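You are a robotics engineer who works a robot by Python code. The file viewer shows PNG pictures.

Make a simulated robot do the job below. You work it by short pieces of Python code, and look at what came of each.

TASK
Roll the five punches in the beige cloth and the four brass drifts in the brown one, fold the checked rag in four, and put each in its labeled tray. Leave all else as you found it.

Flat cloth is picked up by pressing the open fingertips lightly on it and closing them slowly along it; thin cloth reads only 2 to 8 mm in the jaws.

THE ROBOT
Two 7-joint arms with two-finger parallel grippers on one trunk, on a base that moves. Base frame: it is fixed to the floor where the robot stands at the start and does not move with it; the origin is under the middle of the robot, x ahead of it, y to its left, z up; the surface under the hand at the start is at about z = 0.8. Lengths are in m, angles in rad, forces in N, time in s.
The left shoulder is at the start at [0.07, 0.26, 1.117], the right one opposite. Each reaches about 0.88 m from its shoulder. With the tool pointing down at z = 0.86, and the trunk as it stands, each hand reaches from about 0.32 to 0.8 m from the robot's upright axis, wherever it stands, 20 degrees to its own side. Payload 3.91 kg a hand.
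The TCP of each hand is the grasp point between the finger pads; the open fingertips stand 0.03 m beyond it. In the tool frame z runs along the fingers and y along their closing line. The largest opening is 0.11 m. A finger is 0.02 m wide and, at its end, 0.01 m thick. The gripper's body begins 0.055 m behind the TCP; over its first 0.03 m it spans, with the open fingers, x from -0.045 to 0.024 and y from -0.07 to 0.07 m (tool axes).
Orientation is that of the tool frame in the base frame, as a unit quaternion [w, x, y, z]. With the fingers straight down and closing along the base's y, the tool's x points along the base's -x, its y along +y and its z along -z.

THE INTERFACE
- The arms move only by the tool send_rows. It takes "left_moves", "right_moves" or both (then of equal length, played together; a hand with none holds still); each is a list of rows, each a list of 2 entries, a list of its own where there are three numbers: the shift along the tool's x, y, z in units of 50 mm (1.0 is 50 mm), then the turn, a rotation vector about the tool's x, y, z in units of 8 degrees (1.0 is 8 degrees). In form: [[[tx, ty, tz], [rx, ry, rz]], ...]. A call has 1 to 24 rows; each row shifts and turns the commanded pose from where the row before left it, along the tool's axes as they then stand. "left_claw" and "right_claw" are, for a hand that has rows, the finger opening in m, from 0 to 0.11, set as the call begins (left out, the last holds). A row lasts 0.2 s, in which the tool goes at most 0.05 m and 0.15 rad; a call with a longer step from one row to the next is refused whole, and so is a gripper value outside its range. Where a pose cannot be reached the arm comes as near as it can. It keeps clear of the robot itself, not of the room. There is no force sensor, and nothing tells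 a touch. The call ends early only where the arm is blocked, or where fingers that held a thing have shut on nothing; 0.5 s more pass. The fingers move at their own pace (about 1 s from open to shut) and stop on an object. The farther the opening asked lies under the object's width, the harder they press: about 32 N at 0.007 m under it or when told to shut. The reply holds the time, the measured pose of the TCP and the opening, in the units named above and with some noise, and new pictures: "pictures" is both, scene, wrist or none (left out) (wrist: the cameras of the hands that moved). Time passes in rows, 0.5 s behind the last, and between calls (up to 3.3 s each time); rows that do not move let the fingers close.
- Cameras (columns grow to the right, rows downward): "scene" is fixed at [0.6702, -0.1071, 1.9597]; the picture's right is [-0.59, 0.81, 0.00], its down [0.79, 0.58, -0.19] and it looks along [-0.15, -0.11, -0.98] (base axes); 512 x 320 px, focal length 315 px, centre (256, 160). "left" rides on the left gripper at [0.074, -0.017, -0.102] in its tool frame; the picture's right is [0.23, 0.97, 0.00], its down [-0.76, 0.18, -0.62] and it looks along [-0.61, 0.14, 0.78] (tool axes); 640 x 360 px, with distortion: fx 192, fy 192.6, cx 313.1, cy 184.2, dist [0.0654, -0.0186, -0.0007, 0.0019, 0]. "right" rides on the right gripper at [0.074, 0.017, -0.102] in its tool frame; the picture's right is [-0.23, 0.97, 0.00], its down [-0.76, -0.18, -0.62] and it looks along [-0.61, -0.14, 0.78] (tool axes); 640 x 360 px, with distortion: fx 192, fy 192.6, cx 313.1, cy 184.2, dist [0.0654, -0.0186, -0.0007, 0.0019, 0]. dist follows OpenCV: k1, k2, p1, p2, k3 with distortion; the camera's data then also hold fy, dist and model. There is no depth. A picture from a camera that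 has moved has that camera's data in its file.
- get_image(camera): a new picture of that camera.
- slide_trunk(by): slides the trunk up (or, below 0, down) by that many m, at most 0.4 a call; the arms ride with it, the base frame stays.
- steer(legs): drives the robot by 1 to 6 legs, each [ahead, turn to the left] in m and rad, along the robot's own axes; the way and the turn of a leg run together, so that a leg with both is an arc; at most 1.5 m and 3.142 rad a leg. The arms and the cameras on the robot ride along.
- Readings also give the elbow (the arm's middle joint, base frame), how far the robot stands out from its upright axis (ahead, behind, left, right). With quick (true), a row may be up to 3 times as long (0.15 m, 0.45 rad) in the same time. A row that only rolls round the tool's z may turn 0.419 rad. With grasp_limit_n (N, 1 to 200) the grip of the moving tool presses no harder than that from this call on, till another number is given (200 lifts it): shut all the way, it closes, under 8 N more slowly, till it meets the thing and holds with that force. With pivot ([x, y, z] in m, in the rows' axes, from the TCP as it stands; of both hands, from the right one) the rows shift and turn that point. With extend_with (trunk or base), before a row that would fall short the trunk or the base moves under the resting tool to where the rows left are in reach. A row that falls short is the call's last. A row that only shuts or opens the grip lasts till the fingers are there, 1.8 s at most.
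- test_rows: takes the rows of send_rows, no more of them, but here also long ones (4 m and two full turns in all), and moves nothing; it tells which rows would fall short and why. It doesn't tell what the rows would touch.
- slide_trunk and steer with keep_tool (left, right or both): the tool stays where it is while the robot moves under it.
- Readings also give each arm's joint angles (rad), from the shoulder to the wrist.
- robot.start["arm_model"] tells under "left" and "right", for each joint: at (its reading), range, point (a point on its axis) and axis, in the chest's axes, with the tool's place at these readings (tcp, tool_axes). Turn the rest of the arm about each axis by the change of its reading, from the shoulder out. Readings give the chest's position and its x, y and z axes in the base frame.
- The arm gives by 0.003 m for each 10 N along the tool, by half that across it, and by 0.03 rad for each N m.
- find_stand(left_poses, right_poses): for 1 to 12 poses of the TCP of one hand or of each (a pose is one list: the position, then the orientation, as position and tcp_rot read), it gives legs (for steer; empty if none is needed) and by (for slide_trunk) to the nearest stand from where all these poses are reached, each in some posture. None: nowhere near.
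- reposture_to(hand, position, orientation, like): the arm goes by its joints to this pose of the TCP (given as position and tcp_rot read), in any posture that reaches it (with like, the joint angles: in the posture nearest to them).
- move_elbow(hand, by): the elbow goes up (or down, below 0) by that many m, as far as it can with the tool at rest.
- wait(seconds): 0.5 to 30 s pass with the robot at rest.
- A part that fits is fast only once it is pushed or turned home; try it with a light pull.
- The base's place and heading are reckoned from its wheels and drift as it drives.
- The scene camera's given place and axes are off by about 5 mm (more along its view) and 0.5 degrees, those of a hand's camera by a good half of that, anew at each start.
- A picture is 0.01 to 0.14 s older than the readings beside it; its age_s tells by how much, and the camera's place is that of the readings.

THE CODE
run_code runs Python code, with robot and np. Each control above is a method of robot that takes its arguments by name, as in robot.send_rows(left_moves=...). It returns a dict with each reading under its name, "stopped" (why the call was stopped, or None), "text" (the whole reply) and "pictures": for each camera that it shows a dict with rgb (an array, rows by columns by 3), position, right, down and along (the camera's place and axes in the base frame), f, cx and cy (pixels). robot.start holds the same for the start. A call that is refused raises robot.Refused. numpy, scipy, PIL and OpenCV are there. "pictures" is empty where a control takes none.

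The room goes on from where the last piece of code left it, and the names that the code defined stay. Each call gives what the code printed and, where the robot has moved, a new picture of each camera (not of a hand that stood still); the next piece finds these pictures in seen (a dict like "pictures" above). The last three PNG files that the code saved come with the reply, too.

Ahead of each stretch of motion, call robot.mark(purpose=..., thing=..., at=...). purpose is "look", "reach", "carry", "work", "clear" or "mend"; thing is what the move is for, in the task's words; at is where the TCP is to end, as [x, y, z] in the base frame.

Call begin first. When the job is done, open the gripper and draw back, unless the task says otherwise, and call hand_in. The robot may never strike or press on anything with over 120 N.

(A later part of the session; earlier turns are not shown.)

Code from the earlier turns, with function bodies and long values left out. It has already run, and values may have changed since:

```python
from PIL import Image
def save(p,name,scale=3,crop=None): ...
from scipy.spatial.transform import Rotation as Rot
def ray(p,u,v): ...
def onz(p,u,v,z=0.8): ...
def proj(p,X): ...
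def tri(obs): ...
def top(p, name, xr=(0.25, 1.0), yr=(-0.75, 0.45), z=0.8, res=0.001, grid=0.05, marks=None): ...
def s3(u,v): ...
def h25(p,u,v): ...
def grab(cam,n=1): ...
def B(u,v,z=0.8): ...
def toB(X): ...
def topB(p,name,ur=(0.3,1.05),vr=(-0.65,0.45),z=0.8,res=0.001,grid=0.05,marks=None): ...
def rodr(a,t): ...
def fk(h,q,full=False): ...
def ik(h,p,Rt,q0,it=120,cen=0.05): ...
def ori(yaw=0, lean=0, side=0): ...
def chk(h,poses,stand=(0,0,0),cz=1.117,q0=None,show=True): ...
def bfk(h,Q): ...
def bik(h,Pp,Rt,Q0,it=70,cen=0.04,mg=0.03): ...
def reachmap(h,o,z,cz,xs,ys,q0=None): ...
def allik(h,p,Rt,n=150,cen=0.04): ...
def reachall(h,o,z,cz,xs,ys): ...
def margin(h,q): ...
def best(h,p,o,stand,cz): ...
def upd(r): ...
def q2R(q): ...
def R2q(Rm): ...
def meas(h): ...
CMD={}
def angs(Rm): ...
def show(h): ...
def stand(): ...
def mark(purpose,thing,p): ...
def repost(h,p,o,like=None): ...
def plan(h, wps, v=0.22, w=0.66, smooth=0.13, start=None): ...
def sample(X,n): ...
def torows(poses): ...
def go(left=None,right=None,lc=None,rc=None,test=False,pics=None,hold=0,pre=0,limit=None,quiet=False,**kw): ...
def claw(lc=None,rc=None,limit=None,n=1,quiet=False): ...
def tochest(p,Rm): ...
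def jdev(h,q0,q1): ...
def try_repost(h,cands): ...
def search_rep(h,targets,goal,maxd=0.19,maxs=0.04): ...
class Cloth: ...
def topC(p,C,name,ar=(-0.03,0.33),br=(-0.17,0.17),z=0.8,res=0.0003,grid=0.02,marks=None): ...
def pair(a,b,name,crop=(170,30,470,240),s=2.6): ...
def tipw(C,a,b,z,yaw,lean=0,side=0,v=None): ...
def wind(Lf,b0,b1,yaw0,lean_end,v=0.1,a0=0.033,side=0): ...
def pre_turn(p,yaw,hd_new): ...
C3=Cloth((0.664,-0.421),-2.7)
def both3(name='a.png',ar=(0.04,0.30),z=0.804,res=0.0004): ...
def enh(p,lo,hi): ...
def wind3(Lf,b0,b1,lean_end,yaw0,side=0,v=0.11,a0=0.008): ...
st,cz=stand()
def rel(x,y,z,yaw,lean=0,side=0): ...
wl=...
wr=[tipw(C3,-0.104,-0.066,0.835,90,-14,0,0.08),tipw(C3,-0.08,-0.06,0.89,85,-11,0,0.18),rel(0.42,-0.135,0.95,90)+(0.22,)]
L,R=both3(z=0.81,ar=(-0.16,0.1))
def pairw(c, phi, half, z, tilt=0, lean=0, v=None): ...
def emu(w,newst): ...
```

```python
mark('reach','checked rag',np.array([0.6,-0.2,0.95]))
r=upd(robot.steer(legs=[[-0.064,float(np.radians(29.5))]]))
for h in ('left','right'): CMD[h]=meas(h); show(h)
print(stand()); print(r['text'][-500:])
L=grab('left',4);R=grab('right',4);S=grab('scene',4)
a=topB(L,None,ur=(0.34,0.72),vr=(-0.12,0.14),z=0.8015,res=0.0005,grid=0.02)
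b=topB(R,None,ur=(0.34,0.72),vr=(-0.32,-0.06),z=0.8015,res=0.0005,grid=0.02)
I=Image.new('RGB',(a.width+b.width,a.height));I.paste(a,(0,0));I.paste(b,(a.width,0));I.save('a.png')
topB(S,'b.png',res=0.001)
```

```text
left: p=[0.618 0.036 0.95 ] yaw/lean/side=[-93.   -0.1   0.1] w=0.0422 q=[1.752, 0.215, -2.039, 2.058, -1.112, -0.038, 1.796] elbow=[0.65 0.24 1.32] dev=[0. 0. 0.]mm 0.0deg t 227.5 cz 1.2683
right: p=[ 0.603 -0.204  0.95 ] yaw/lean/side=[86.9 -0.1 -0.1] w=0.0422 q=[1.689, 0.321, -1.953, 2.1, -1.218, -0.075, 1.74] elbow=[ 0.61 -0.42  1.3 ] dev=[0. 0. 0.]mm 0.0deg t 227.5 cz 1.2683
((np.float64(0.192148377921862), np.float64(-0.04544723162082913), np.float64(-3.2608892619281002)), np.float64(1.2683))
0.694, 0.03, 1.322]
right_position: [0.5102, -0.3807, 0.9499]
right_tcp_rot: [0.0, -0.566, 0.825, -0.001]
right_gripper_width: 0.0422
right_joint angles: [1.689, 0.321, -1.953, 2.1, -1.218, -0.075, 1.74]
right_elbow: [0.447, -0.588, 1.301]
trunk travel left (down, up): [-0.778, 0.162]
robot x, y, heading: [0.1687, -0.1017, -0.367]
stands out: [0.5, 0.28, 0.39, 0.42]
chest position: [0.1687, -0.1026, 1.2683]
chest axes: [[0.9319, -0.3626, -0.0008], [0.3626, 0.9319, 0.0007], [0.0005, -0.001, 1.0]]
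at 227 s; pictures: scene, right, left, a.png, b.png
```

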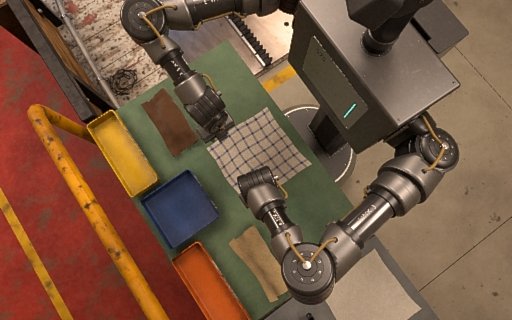

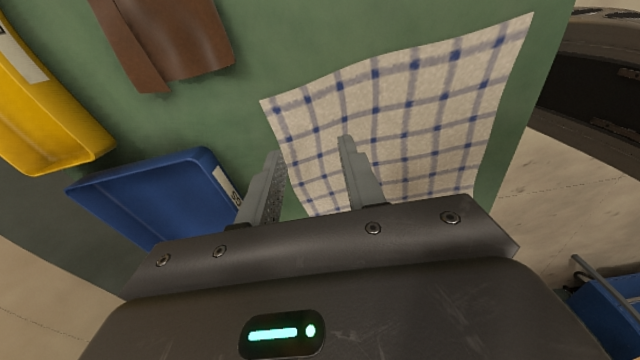

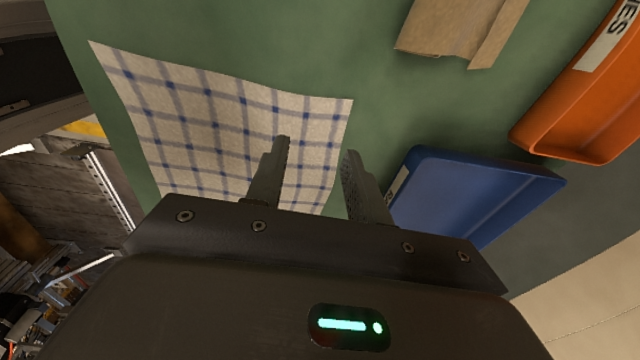

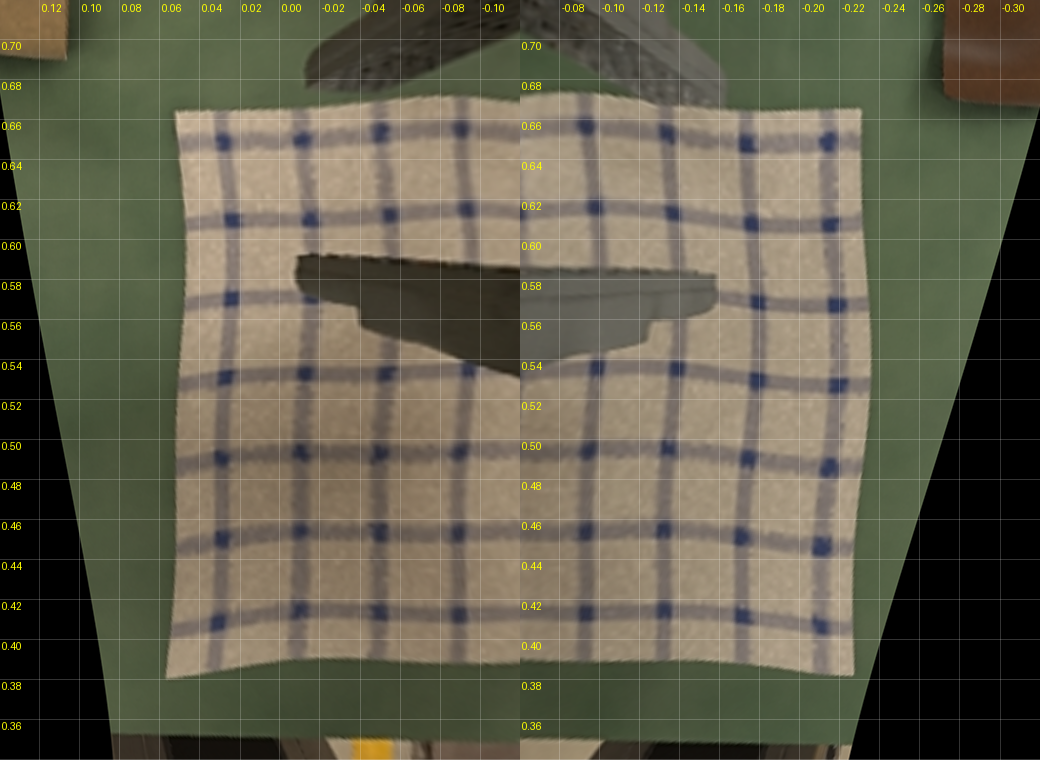

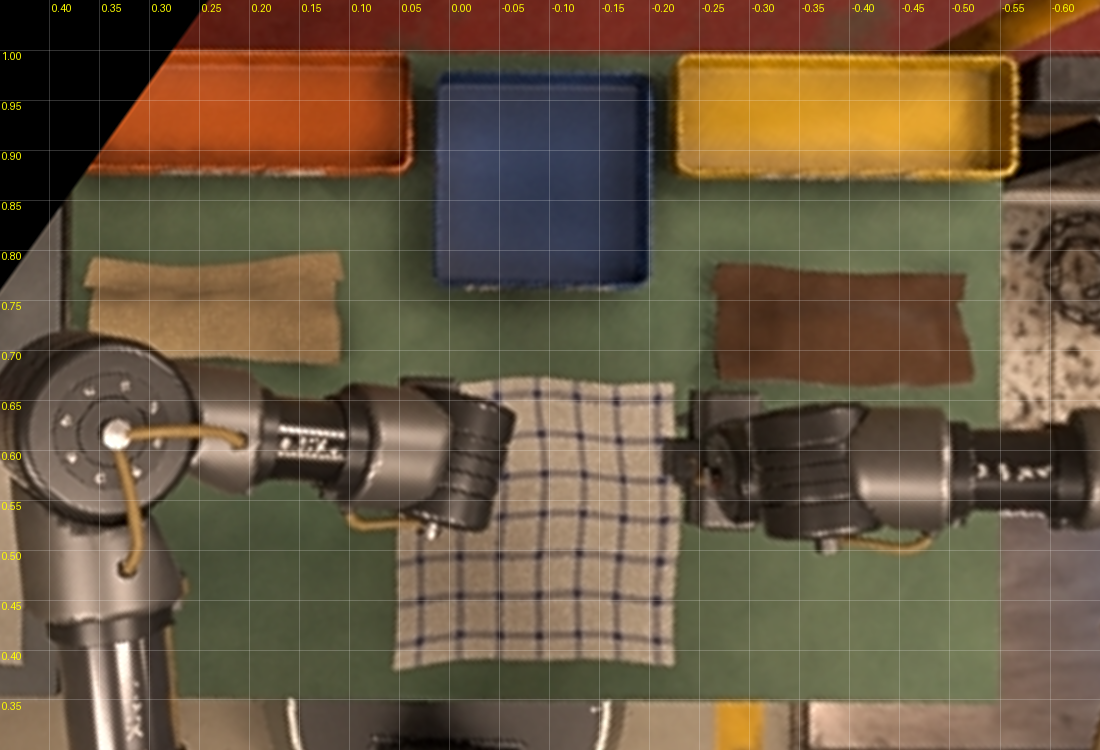

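```python
def nvec(ph): return np.array([np.cos(np.radians(ph)),np.sin(np.radians(ph))])
c0=np.array([0.5245,-0.093]); HALF=0.121
for ph,ridge in ((33,(0.657,-0.05)),(38,(0.65,-0.05)),(-35,(0.655,-0.14)),(-40,(0.648,-0.14))):
    n=nvec(ph); ridge=np.array(ridge); c=ridge-0.05*n; p2=ph-90*np.sign(ph)
    seq=[pairw(c0,0,HALF,0.80),pairw(c0,0,HALF,0.90),pairw(ridge-0.16*n,ph*0.8,HALF,0.95),pairw(ridge-0.10*n,ph,HALF,0.90),pairw(ridge,ph,HALF,0.805),pairw(ridge,ph,HALF,0.86),
         pairw(c,0,0.085,0.88,8),pairw(c,p2,0.05,0.84,12),pairw(c,p2,0.05,0.80,12),pairw(c,p2,0.05,0.93,12),pairw((0.78,-0.095),0,0.05,0.99,12,-10),pairw((0.92,-0.095),0,0.05,0.81,12,-20)]
    print('phi',ph,[np.round(x[0],3) for x in seq[4]])
    go(left=[s[0] for s in seq[:6]],right=[s[1] for s in seq[:6]],test=True)
    go(left=[s[0] for s in seq[5:]],right=[s[1] for s in seq[5:]],test=True)
```

```text
phi 33 [array([0.591, 0.051, 0.835]), array([ 0.723, -0.151,  0.835])]
test 18 rows: every row is in reach
test 36 rows: every row is in reach
phi 38 [array([0.576, 0.045, 0.835]), array([ 0.724, -0.145,  0.835])]
test 18 rows: left hand would fall short: row 12 (row 12: the arm would meet the robot's body; short by 0.012 m and 0.052 rad; another posture of the arm reaches the last pose; with extend_with the robot looks for a place from which the rows are in reach)
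test 36 rows: every row is in reach
phi -35 [array([ 0.724, -0.041,  0.835]), array([ 0.586, -0.239,  0.835])]
test 18 rows: every row is in reach
test 35 rows: every row is in reach
phi -40 [array([ 0.726, -0.047,  0.835]), array([ 0.57 , -0.233,  0.835])]
test 19 rows: every row is in reach
test 35 rows: every row is in reach
at 227 s; pictures: scene
```

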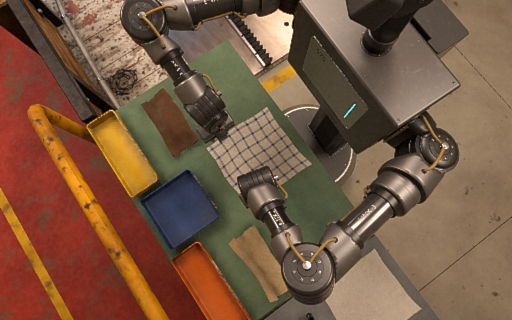

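```python
s1=pairw(c0,-0.3,HALF,0.85,v=0.16); s2=pairw(c0,-0.3,HALF,0.815,v=0.1); s3=pairw(c0,-0.3,HALF,0.7985,v=0.045)
mark('reach','checked rag',s3[1][0])
go(left=[s1[0],s2[0],s3[0]],right=[s1[1],s2[1],s3[1]],lc=0.04,rc=0.04)
L=grab('left',2);R=grab('right',2); pair(L,R,'b.png',crop=(60,0,580,260),s=1.6)
```

```text
left: p=[0.524 0.028 0.832] yaw/lean/side=[-90.2  -0.2   0. ] w=0.0391 q=[1.447, 0.086, -2.171, 2.089, -1.082, -0.401, 1.995] elbow=[0.65 0.2  1.2 ] dev=[-0.7  0.3  3.1]mm 0.2deg t 229.5 cz 1.2696
right: p=[ 0.523 -0.214  0.832] yaw/lean/side=[89.4 -0.2 -0.1] w=0.0391 q=[1.396, 0.298, -2.101, 2.136, -1.154, -0.447, 1.742] elbow=[ 0.6  -0.41  1.19] dev=[-0.7  0.4  3. ]mm 0.3deg t 229.5 cz 1.2696
at 229 s; pictures: scene, right, left, b.png
```

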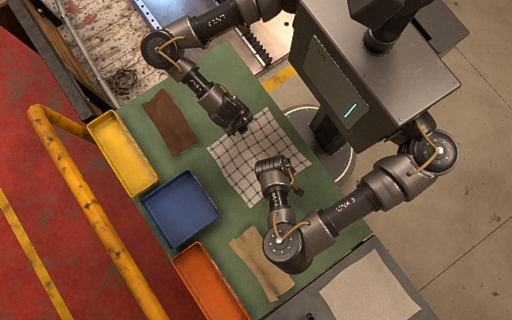

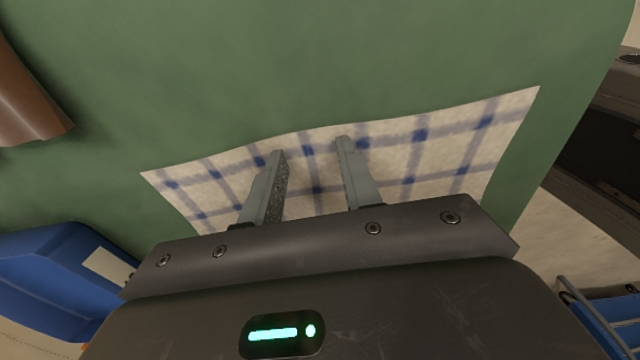

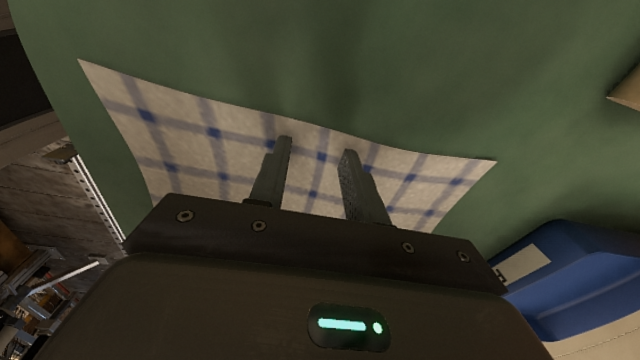

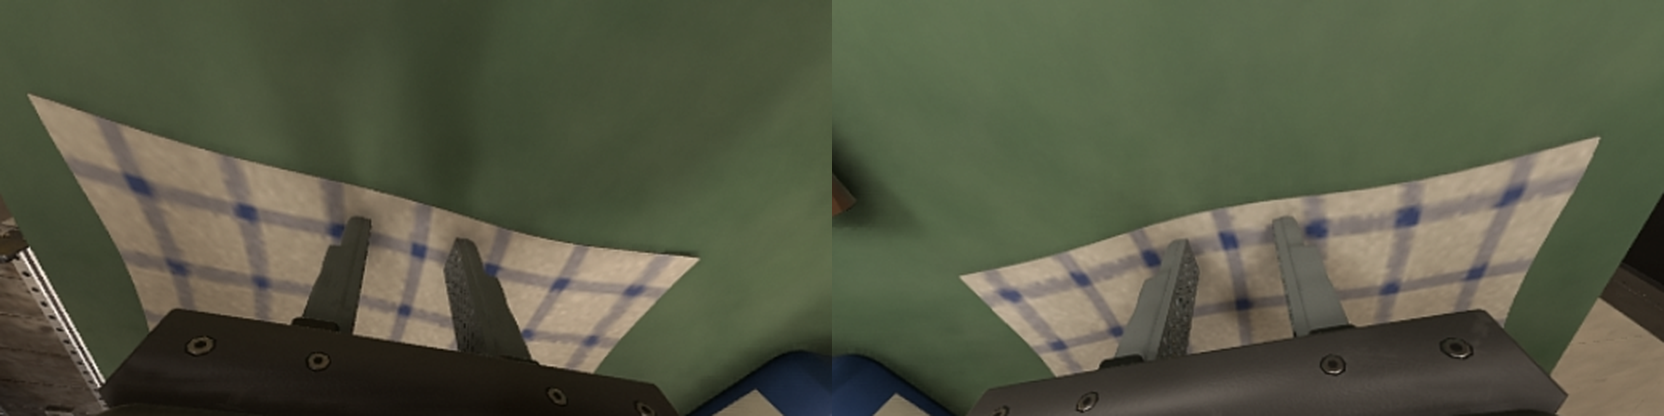

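```python
claw(lc=0,rc=0,limit=7)
def bothB(name='a.png',ur=(0.34,0.72),vl=(-0.12,0.14),vr=(-0.32,-0.06),z=0.8015,res=0.0005):
    L=grab('left',3);R=grab('right',3)
    a=topB(L,None,ur=ur,vr=vl,z=z,res=res,grid=0.02); b=topB(R,None,ur=ur,vr=vr,z=z,res=res,grid=0.02)
    I=Image.new('RGB',(a.width+b.width,a.height));I.paste(a,(0,0));I.paste(b,(a.width,0));I.save(name); return L,R
L,R=bothB(); pair(L,R,'b.png',crop=(60,0,580,260),s=1.6)
```

```text
left: p=[0.524 0.028 0.832] yaw/lean/side=[-90.3  -0.1   0.1] w=0.0027 q=[1.447, 0.082, -2.169, 2.089, -1.086, -0.4, 1.998] elbow=[0.65 0.2  1.2 ] dev=[-1.2  0.1  3. ]mm 0.1deg t 232.7 cz 1.2692
right: p=[ 0.523 -0.214  0.831] yaw/lean/side=[89.6 -0.2 -0.1] w=0.0027 q=[1.396, 0.298, -2.1, 2.138, -1.155, -0.447, 1.74] elbow=[ 0.6  -0.41  1.19] dev=[-1.3  0.4  2.9]mm 0.2deg t 232.7 cz 1.2692
at 233 s; pictures: scene, right, left, a.png, b.png
```

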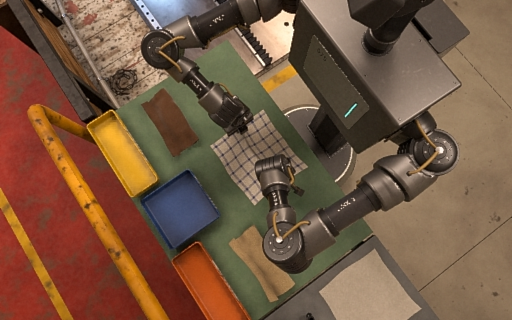

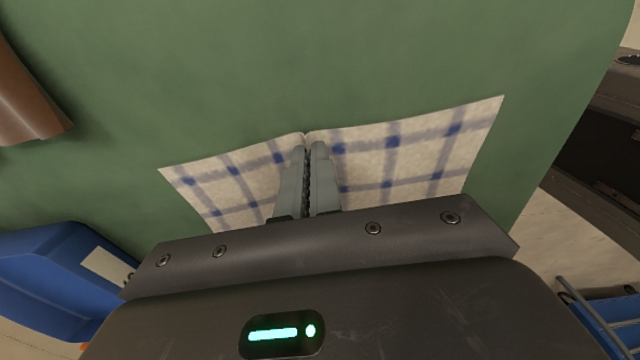

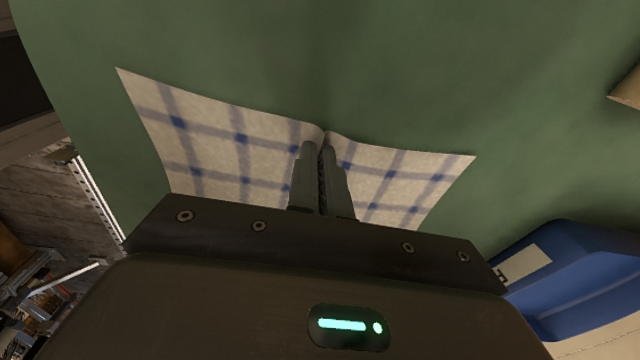

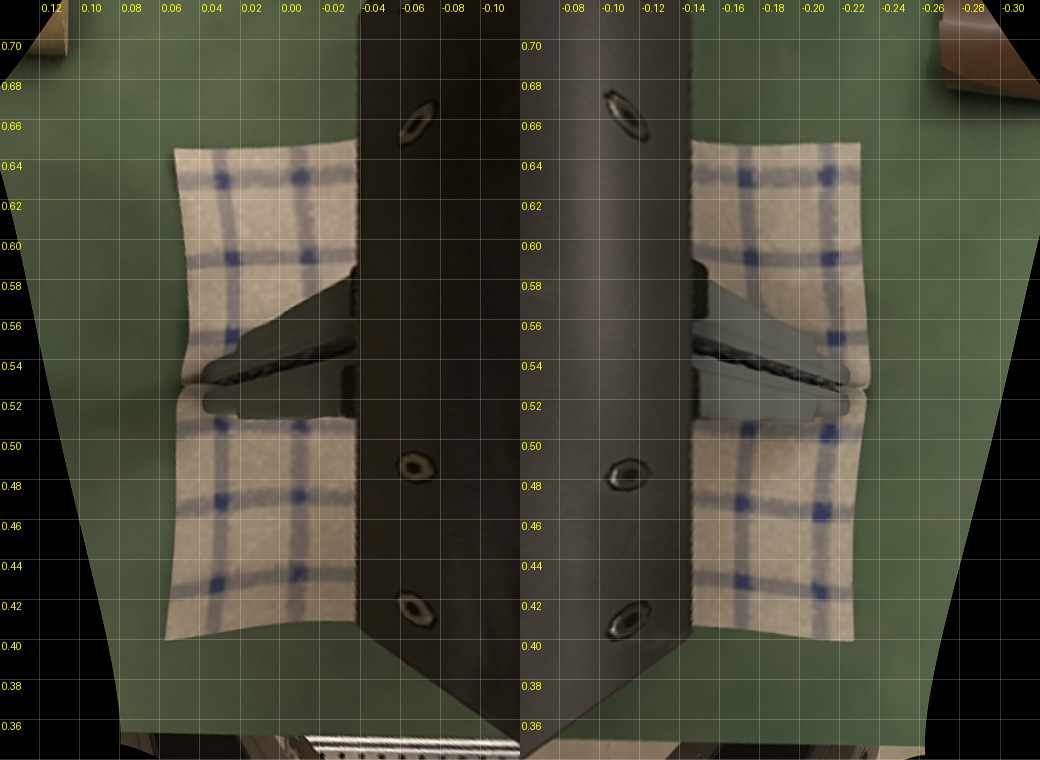

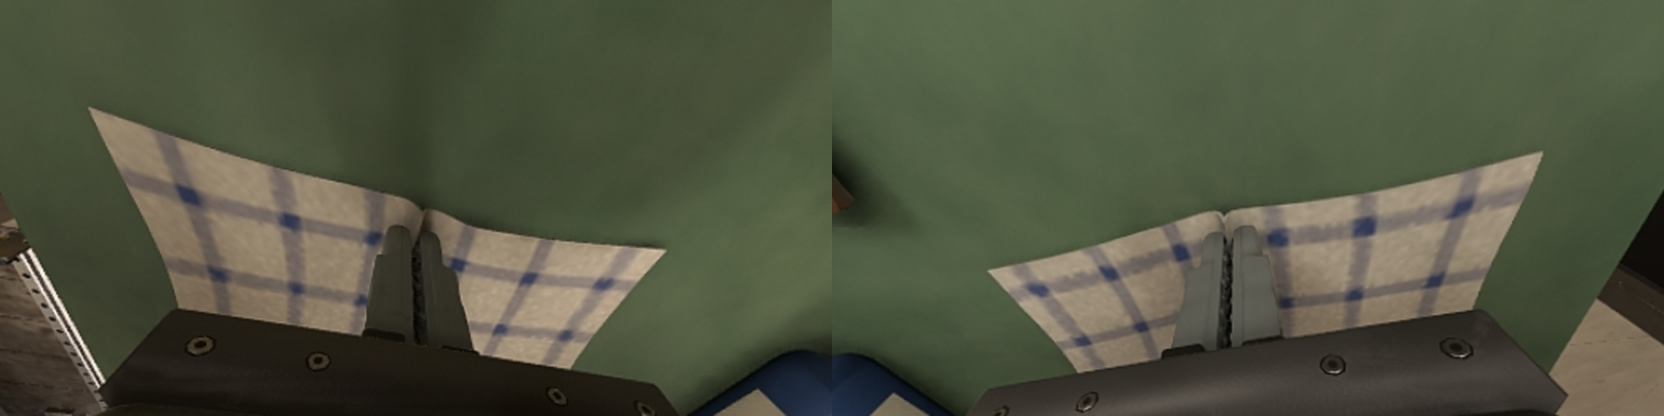

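```python
PH=-38; n1=nvec(PH); ridge=np.array([0.65,-0.14]); H1=HALF+0.001
seq=[pairw(c0,-0.3,HALF,0.82,v=0.08),pairw(c0+[0,0.01],-8,H1,0.88,v=0.14),pairw(c0+[-0.002,0.035],-25,H1,0.93,v=0.14),pairw(ridge-0.165*n1,PH,H1,0.943,v=0.1)]
go(left=[s[0] for s in seq],right=[s[1] for s in seq],test=True)
mark('work','checked rag',seq[-1][1][0])
go(left=[s[0] for s in seq],right=[s[1] for s in seq],lc=0,rc=0,limit=15,pre=1)
L=grab('left',2);R=grab('right',2); pair(L,R,'b.png',crop=(60,0,580,260),s=1.6); save(grab('scene',3),'a.png',5,crop=(160,60,380,260))
```

```text
test 10 rows: right hand would fall short: row 10 (row 10: the arm would meet the robot's body; short by 0.005 m and 0.017 rad; the last pose is in reach with the trunk moved by 0.1 m; with extend_with the robot looks for a place from which the rows are in reach)
t: 235.4
left_position: [0.5829, -0.1292, 0.9733]
left_tcp_rot: [0.001, 0.957, 0.291, -0.001]
left_gripper_width: 0.0027
left_joint angles: [1.815, 0.264, -2.035, 2.203, -1.11, -0.037, 1.269]
left_elbow: [0.694, 0.05, 1.345]
right_position: [0.3829, -0.2694, 0.9716]
right_tcp_rot: [0.0, -0.304, 0.953, 0.0]
right_gripper_width: 0.0027
right_joint angles: [2.157, -0.344, -2.37, 2.503, -0.485, -0.278, 3.012]
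right_elbow: [0.475, -0.342, 1.442]
right hand out of reach, approached as far as the arm can: row 11 (row 11: the arm would meet the robot's body; short by 0.005 m and 0.017 rad)
left joints allow a turn about the tool's z of: [4.189, -1.745]
right joints allow a turn about the tool's z of: [0.0, -5.934]
trunk travel left (down, up): [-0.778, 0.162]
robot x, y, heading: [0.1688, -0.1017, -0.367]
stands out: [0.5, 0.28, 0.41, 0.33]
chest position: [0.1684, -0.1024, 1.2679]
chest axes: [[0.9318, -0.363, -0.0005], [0.363, 0.9318, 0.0007], [0.0002, -0.0009, 1.0]]
Traceback (most recent call last):
  File "code105", line 6, in <module>
    go(left=[s[0] for s in seq],right=[s[1] for s in seq],lc=0,rc=0,limit=15,pre=1)
    ~~^^^^^^^^^^^^^^^^^^^^^^^^^^^^^^^^^^^^^^^^^^^^^^^^^^^^^^^^^^^^^^^^^^^^^^^^^^^^^
  File "code11", line 64, in go
    raise RuntimeError('stopped')
RuntimeError: stopped
at 236 s; pictures: scene, right, left
```

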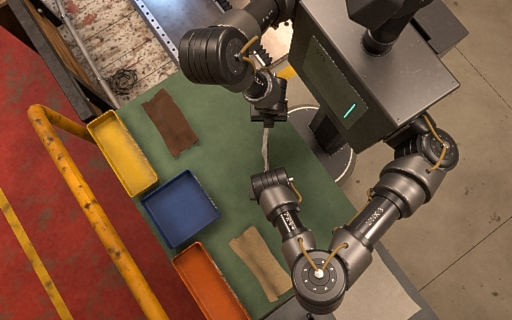

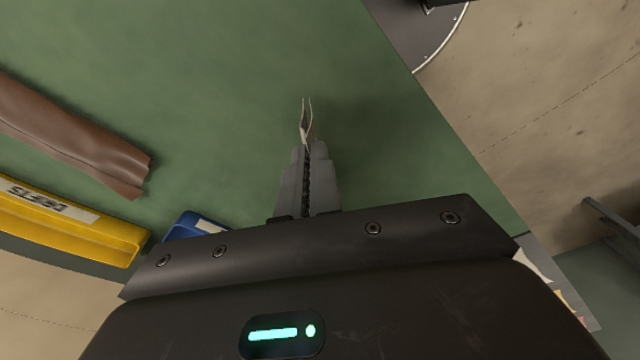

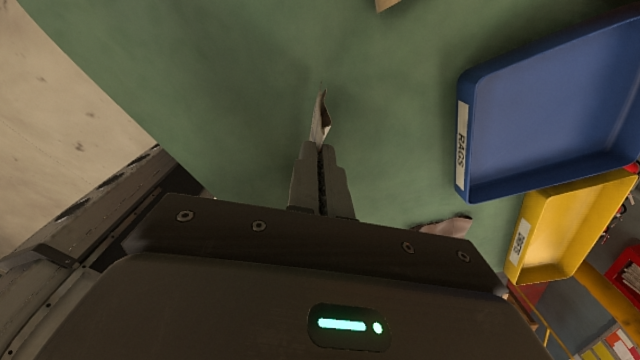

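```python
show('left');show('right')
def lay(ridge,ph,half,prof,tilt=0,z0=0.0):
    n=nvec(ph); return [pairw(np.array(ridge)-ds*n,ph,half,z+z0,tilt,ln,v) for ds,z,ln,v in prof]
for le in (15,8,0):
    seq=lay(ridge,PH,H1,[(0.148,0.925,0,0.1),(0.115,0.905,0,0.1),(0.065,0.862,le*0.4,0.11),(0.025,0.824,le*0.8,0.1),(0,0.8075+0.01*np.sin(np.radians(le)),le,0.07)])
    go(left=[s[0] for s in seq],right=[s[1] for s in seq],test=True)
```

```text
left: p=[0.594 0.057 0.973] yaw/lean/side=[-128.2    0.    -0.2] w=0.0027 q=[1.815, 0.264, -2.035, 2.203, -1.11, -0.037, 1.269] elbow=[0.64 0.26 1.34] dev=[0. 0. 0.]mm 0.0deg t 235.4 cz 1.2679
right: p=[ 0.447 -0.138  0.972] yaw/lean/side=[53.4  0.  -0. ] w=0.0027 q=[2.157, -0.344, -2.37, 2.503, -0.485, -0.278, 3.012] elbow=[ 0.56 -0.18  1.44] dev=[0. 0. 0.]mm 0.0deg t 235.4 cz 1.2679
test 13 rows: every row is in reach
test 13 rows: every row is in reach
test 13 rows: every row is in reach
at 237 s; pictures: scene
```

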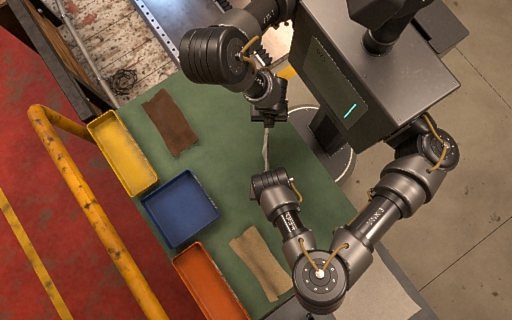

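```python
le=12
seq=lay(ridge,PH,H1,[(0.148,0.925,0,0.1),(0.115,0.905,0,0.1),(0.065,0.862,le*0.4,0.11),(0.025,0.824,le*0.8,0.1),(0,0.8085,le,0.07)])
mark('work','checked rag',seq[-1][1][0])
go(left=[s[0] for s in seq],right=[s[1] for s in seq])
L=grab('left',2);R=grab('right',2); pair(L,R,'b.png',crop=(60,0,580,260),s=1.6); topB(grab('scene',4),'a.png',ur=(0.35,0.85),vr=(-0.35,0.15),res=0.0006)
```

```text
left: p=[ 0.731 -0.047  0.838] yaw/lean/side=[-128.3    9.7    7.3] w=0.0027 q=[1.464, -0.239, -2.255, 0.881, -1.155, 0.438, 0.586] elbow=[0.63 0.08 1.21] dev=[ 0.7  1.  -0.2]mm 0.4deg t 239.8 cz 1.2689
right: p=[ 0.581 -0.239  0.839] yaw/lean/side=[51.3  9.3  7.2] w=0.0027 q=[1.51, 0.435, -2.166, 1.915, -0.904, -0.066, 2.018] elbow=[ 0.59 -0.46  1.23] dev=[1.  0.6 0.9]mm 0.3deg t 239.8 cz 1.2689
at 240 s; pictures: scene, right, left, b.png, a.png
```

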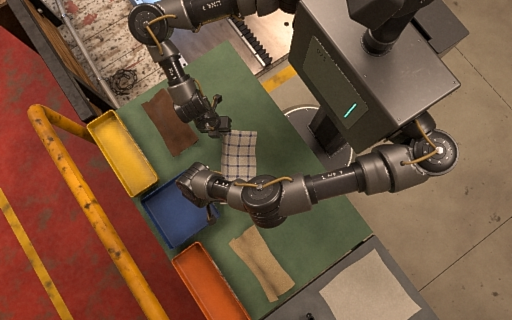

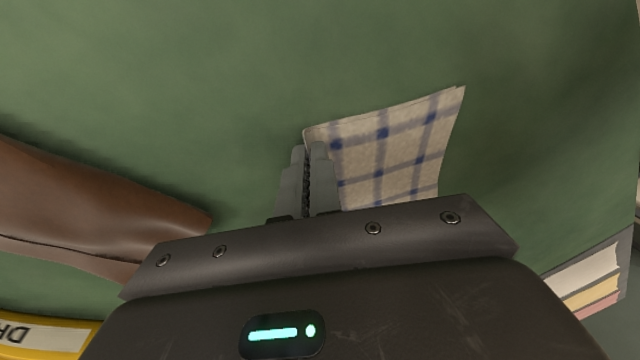

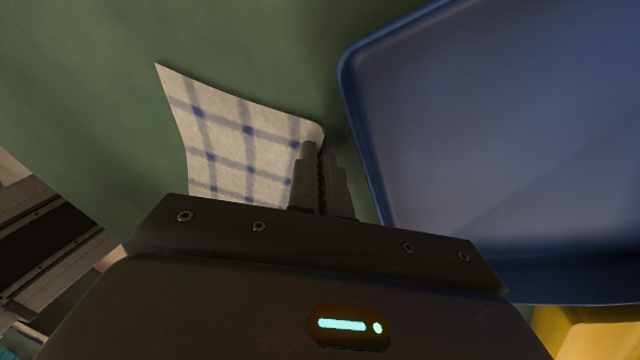

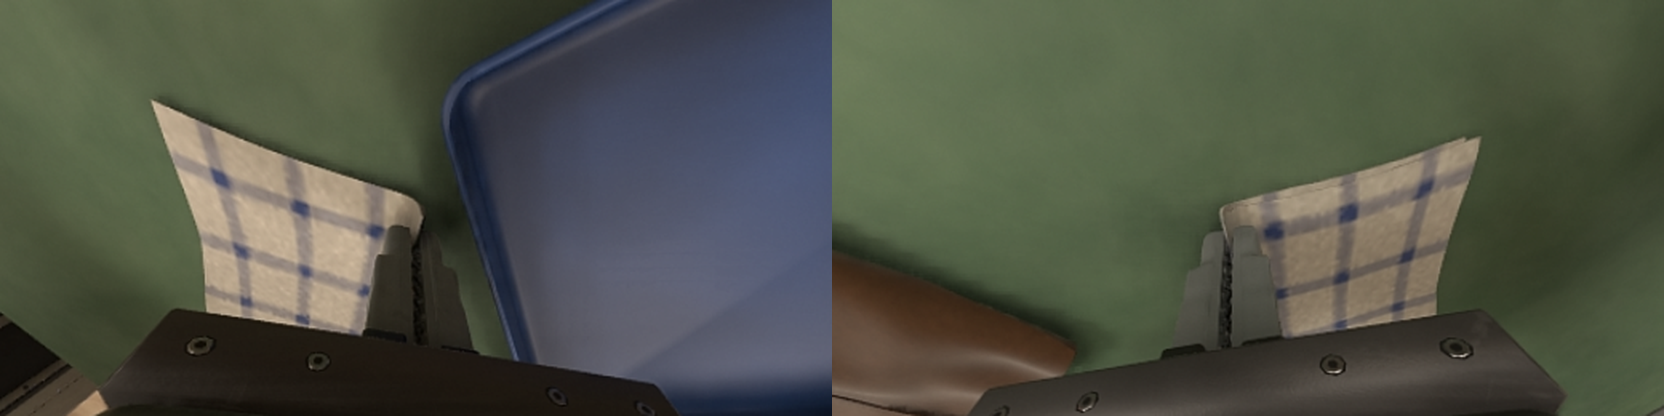

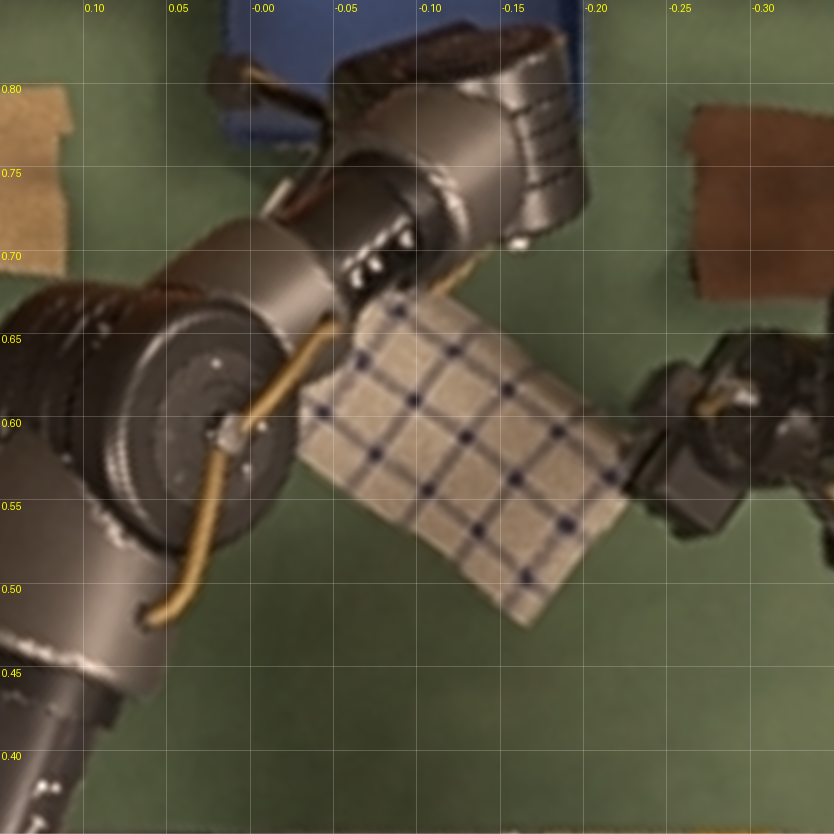

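```python
c2=ridge-0.05*n1; PH2=PH+90
seq=[pairw(ridge+0.004*n1,PH,H1,0.822,0,8,0.05),pairw(ridge+0.002*n1,PH,H1,0.855,0,2,0.12),pairw(ridge-0.02*n1,-10,0.10,0.875,5,0,0.2),pairw(c2,25,0.075,0.87,10,0,0.18),pairw(c2,PH2,0.058,0.855,12,0,0.14)]
go(left=[s[0] for s in seq],right=[s[1] for s in seq],test=True)
```

```text
test 17 rows: every row is in reach
at 240 s; pictures: scene
```

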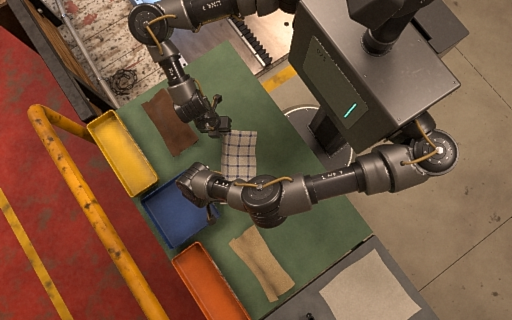

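```python
mark('reach','checked rag',seq[-1][1][0])
go(left=[s[0] for s in seq],right=[s[1] for s in seq],lc=0.02,rc=0.02,limit=200,pre=2)
C4=Cloth(tuple(c2),PH2)
def both4(name='a.png',z=0.803,res=0.0004,C=None,ar=(-0.17,0.17)):
    C=C or C4
    L=grab('left',3);R=grab('right',3)
    a=topC(L,C,None,ar=ar,br=(-0.10,0.12),z=z,res=res); b=topC(R,C,None,ar=ar,br=(-0.12,0.10),z=z,res=res)
    I=Image.new('RGB',(a.width+b.width,a.height));I.paste(a,(0,0));I.paste(b,(a.width,0));I.save(name); return L,R
L,R=both4(); print(C4.a,C4.b,C4.inv(meas('left')[0]),C4.inv(meas('right')[0]))
```

```text
left: p=[ 0.561 -0.069  0.884] yaw/lean/side=[-38.6  -9.4  -7.2] w=0.0205 q=[1.466, -0.038, -1.941, 2.018, -1.255, -0.456, 2.995] elbow=[0.65 0.15 1.22] dev=[ 0.9  1.1 -0.1]mm 0.2deg t 244.2 cz 1.2674
right: p=[ 0.661 -0.149  0.885] yaw/lean/side=[141.4   9.7   7.3] w=0.0198 q=[1.663, 0.14, -2.218, 1.634, -0.831, 0.239, 0.531] elbow=[ 0.62 -0.36  1.28] dev=[-0.1 -0.1  0.4]mm 0.3deg t 244.2 cz 1.2674
[-0.616 -0.788] [-0.788  0.616] [-0.001  0.064  0.884] [ 0.    -0.064  0.885]
at 244 s; pictures: scene, right, left, a.png
```

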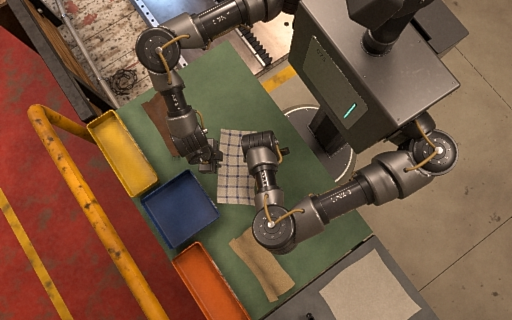

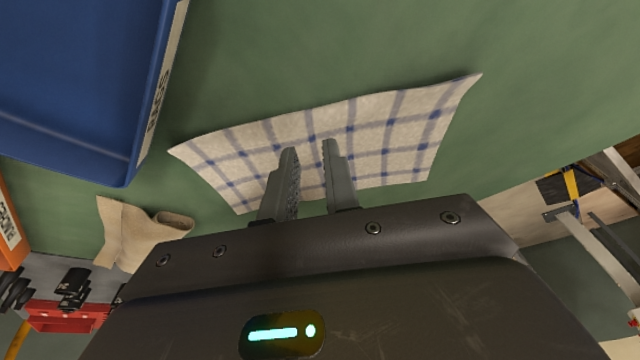

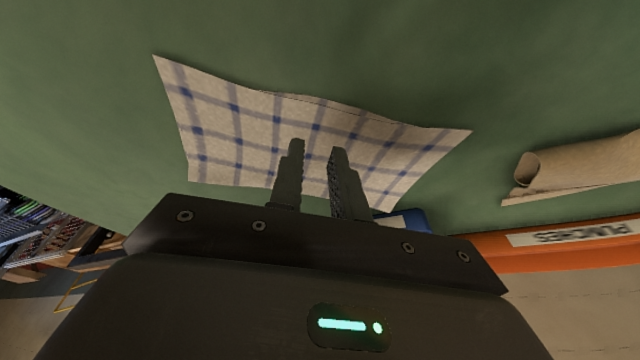

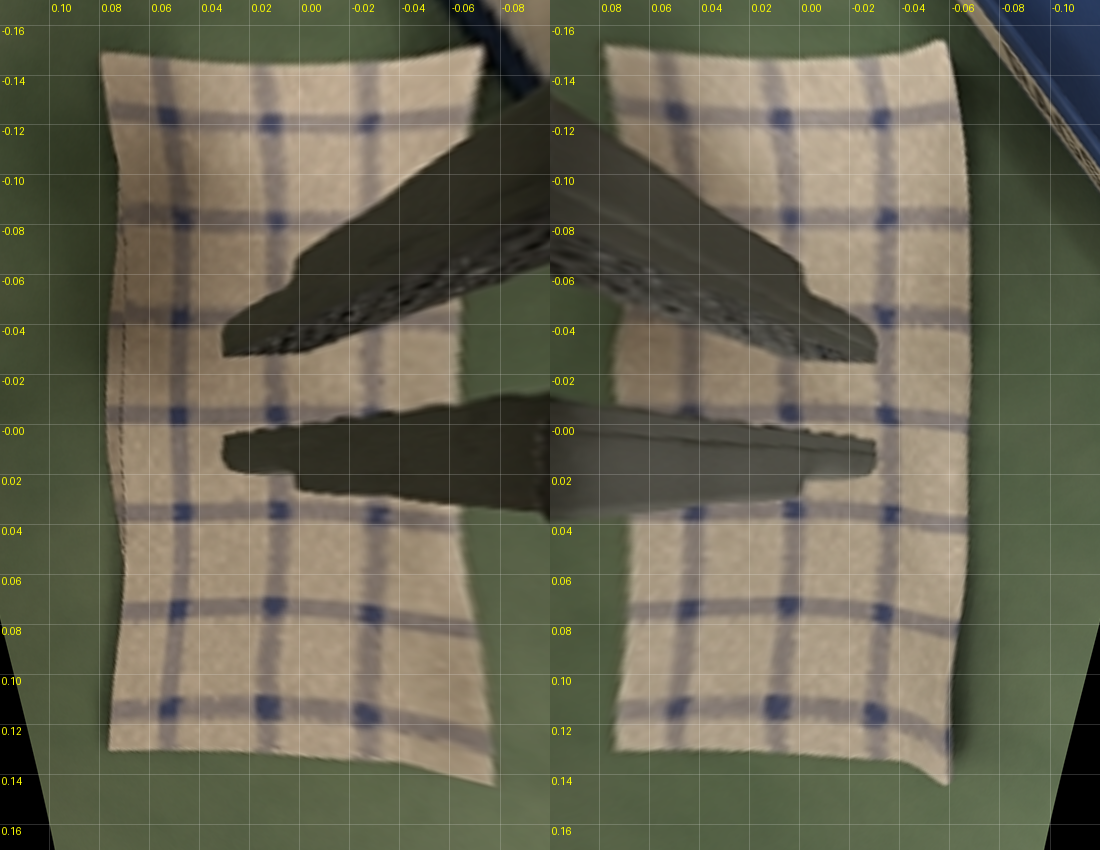

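```python
cm=C4.p(-0.008,0.001,0)[:2]
s1=pairw(cm,PH2-0.5,0.050,0.825,11,0,0.06); s2=pairw(cm,PH2-0.5,0.049,0.8015,11,0,0.04)
go(left=[s1[0],s2[0]],right=[s1[1],s2[1]],test=True)
print(robot.start['arm_model']['left'][6] if isinstance(robot.start['arm_model']['left'],list) else robot.start['arm_model']['left'])
```

```text
test 8 rows: every row is in reach
{'at': [-0.55798, 2.36789, 0.53477, 2.06612, -1.0732, 0.47962, 2.62061], 'range': [[-1.15192, 2.96706], [-0.40143, 2.56563], [-2.56563, 2.56563], [0.03491, 2.51327], [-1.46608, 1.46608], [-2.00713, 2.00713], [-3.00197, 3.00197]], 'point': [[0.0699, 0.1878, 0.0001], [0.0699, 0.2602, 0.0001], [0.1128, 0.3395, 0.069], [0.2416, 0.5133, 0.2249], [0.4113, 0.3755, 0.141], [0.4423, 0.3933, 0.0722], [0.4423, 0.3932, 0.0172]], 'axis': [[0.0, -1.0, 0.0], [0.8484, 0.0, -0.5294], [-0.3787, -0.6988, -0.6068], [0.1141, 0.6154, -0.7799], [-0.7697, -0.4416, -0.461], [-0.4975, 0.8675, -0.0003], [0.0002, 0.0005, 1.0]], 'slides': [False, False, False, False, False, False, False], 'tcp': [0.4422, 0.3932, -0.1178], 'tool_axes': [[-1.0, 0.0003, 0.0002], [0.0003, 1.0, -0.0005], [-0.0002, -0.0005, -1.0]]}
at 244 s; pictures: scene
```

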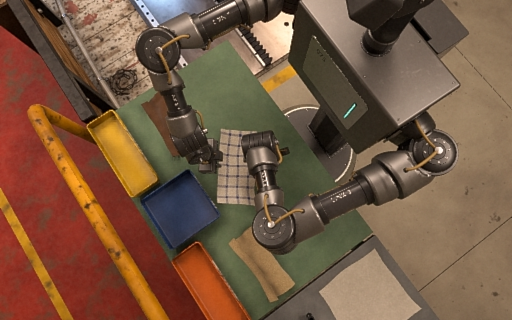

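```python
mark('reach','checked rag',s2[1][0])
go(left=[s1[0],s2[0]],right=[s1[1],s2[1]],lc=0.042,rc=0.042)
dz=[(meas(h)[0]-CMD[h][0])[2] for h in ('left','right')]; print(dz)
if min(dz)>0.0022 and max(dz)<0.005:
    claw(lc=0,rc=0,limit=7)
L=grab('left',2);R=grab('right',2); pair(L,R,'b.png',crop=(60,0,580,260),s=1.6)
```

```text
left: p=[ 0.573 -0.067  0.834] yaw/lean/side=[-39.2  -9.   -7.1] w=0.0426 q=[1.36, -0.009, -1.991, 1.873, -1.162, -0.511, 2.8] elbow=[0.64 0.16 1.18] dev=[1.  1.2 2.9]mm 0.4deg t 246.1 cz 1.2684
right: p=[ 0.657 -0.137  0.833] yaw/lean/side=[141.    8.5   7.1] w=0.0414 q=[1.527, 0.108, -2.194, 1.534, -0.85, 0.148, 0.482] elbow=[ 0.62 -0.35  1.23] dev=[-0.5 -0.2  2.2]mm 0.2deg t 246.1 cz 1.2684
[np.float64(0.0028511844965700694), np.float64(0.0021511844965700355)]
at 246 s; pictures: scene, right, left, b.png
```

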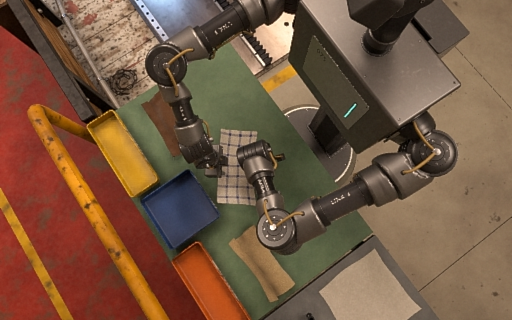

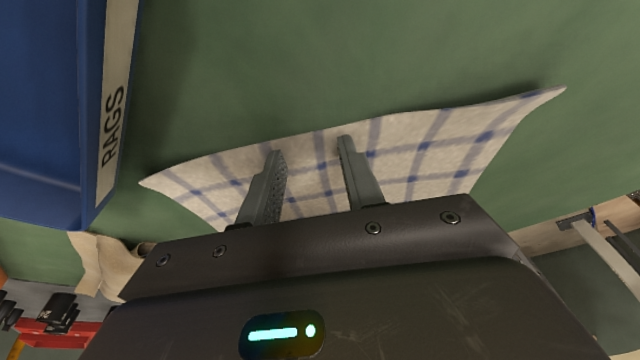

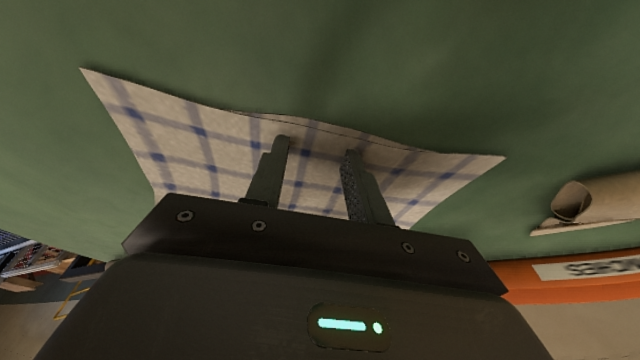

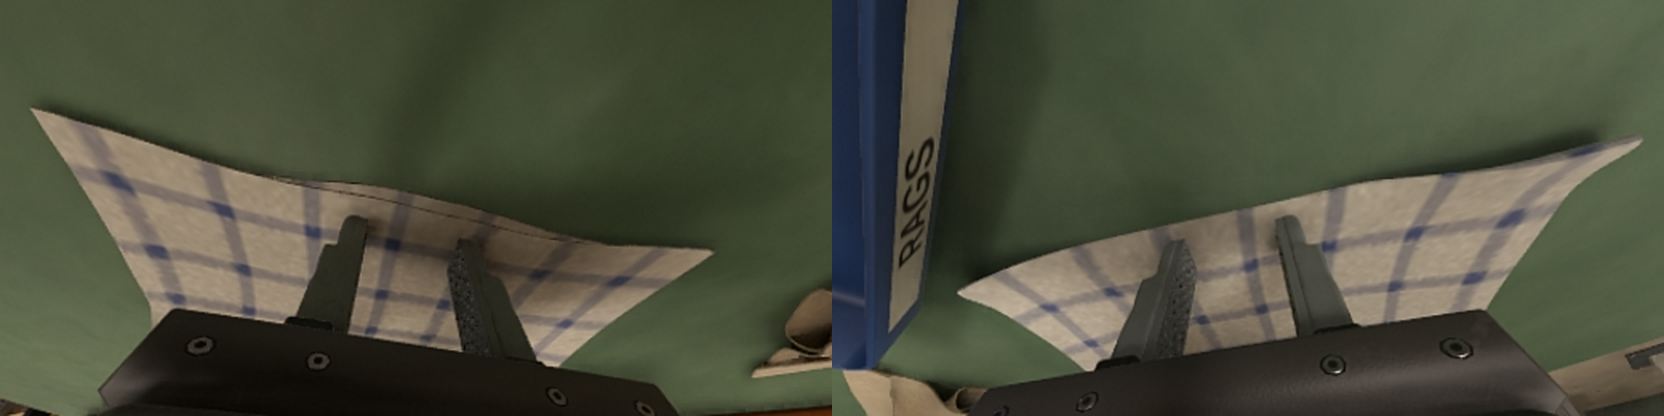

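```python
z=[[0,0,0],[0,0,0]]
r=upd(robot.send_rows(left_moves=[z]*5,right_moves=[[[0,0,0.0007/0.05],[0,0,0]]]+[z]*4,left_claw=0.0,right_claw=0.0,grasp_limit_n=7))
p,Rm=CMD['right']; CMD['right']=(p+0.0007*Rm[:,2],Rm)
show('left');show('right')
L=grab('left',2);R=grab('right',2); pair(L,R,'b.png',crop=(60,0,580,260),s=1.6)
```

```text
left: p=[ 0.573 -0.068  0.834] yaw/lean/side=[-38.9  -8.8  -7.2] w=0.0027 q=[1.356, -0.007, -1.988, 1.873, -1.162, -0.513, 2.798] elbow=[0.64 0.16 1.18] dev=[0.6 0.3 2.7]mm 0.4deg t 250.3 cz 1.2681
right: p=[ 0.657 -0.137  0.833] yaw/lean/side=[141.1   8.8   6.9] w=0.0053 q=[1.525, 0.105, -2.194, 1.531, -0.855, 0.152, 0.482] elbow=[ 0.62 -0.34  1.23] dev=[-0.4 -0.3  2.6]mm 0.2deg t 250.3 cz 1.2681
at 250 s; pictures: scene, right, left, b.png
```

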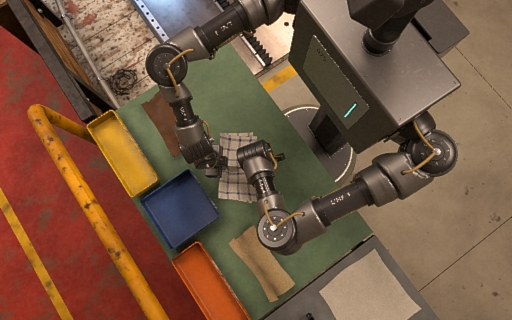

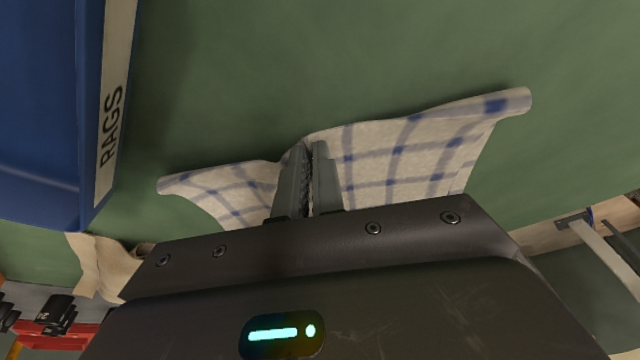

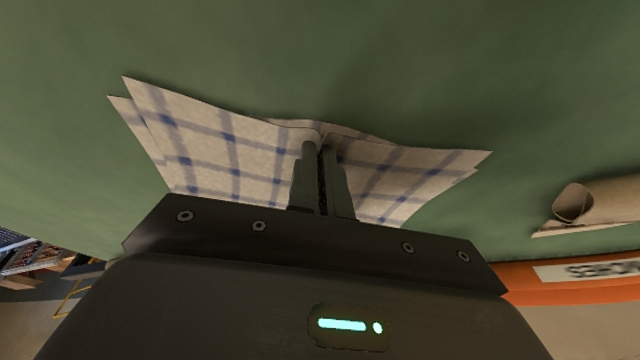

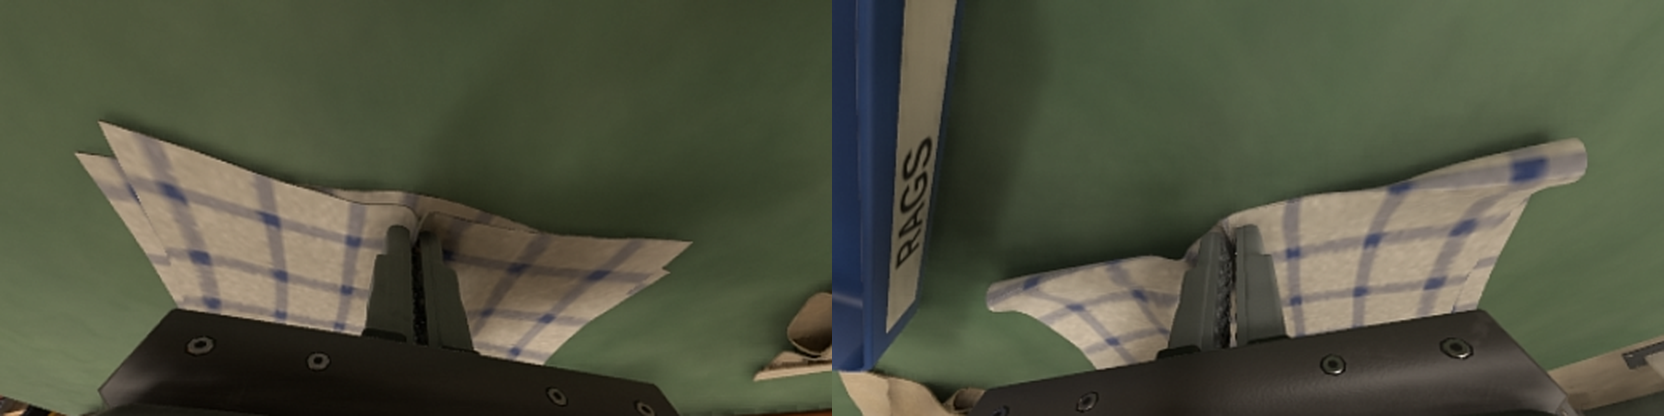

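```python
L=grab('left',4)
topC(L,C4,'a.png',ar=(-0.17,0.15),br=(-0.0,0.12),z=0.8015,res=0.0003,grid=0.01)
print(C4.inv(meas('left')[0]+0.03*meas('left')[1][:,2]))
save(L,'b.png',6,crop=(230,90,410,200))
```

```text
[-0.009  0.05   0.804]
at 250 s; pictures: a.png, b.png
```

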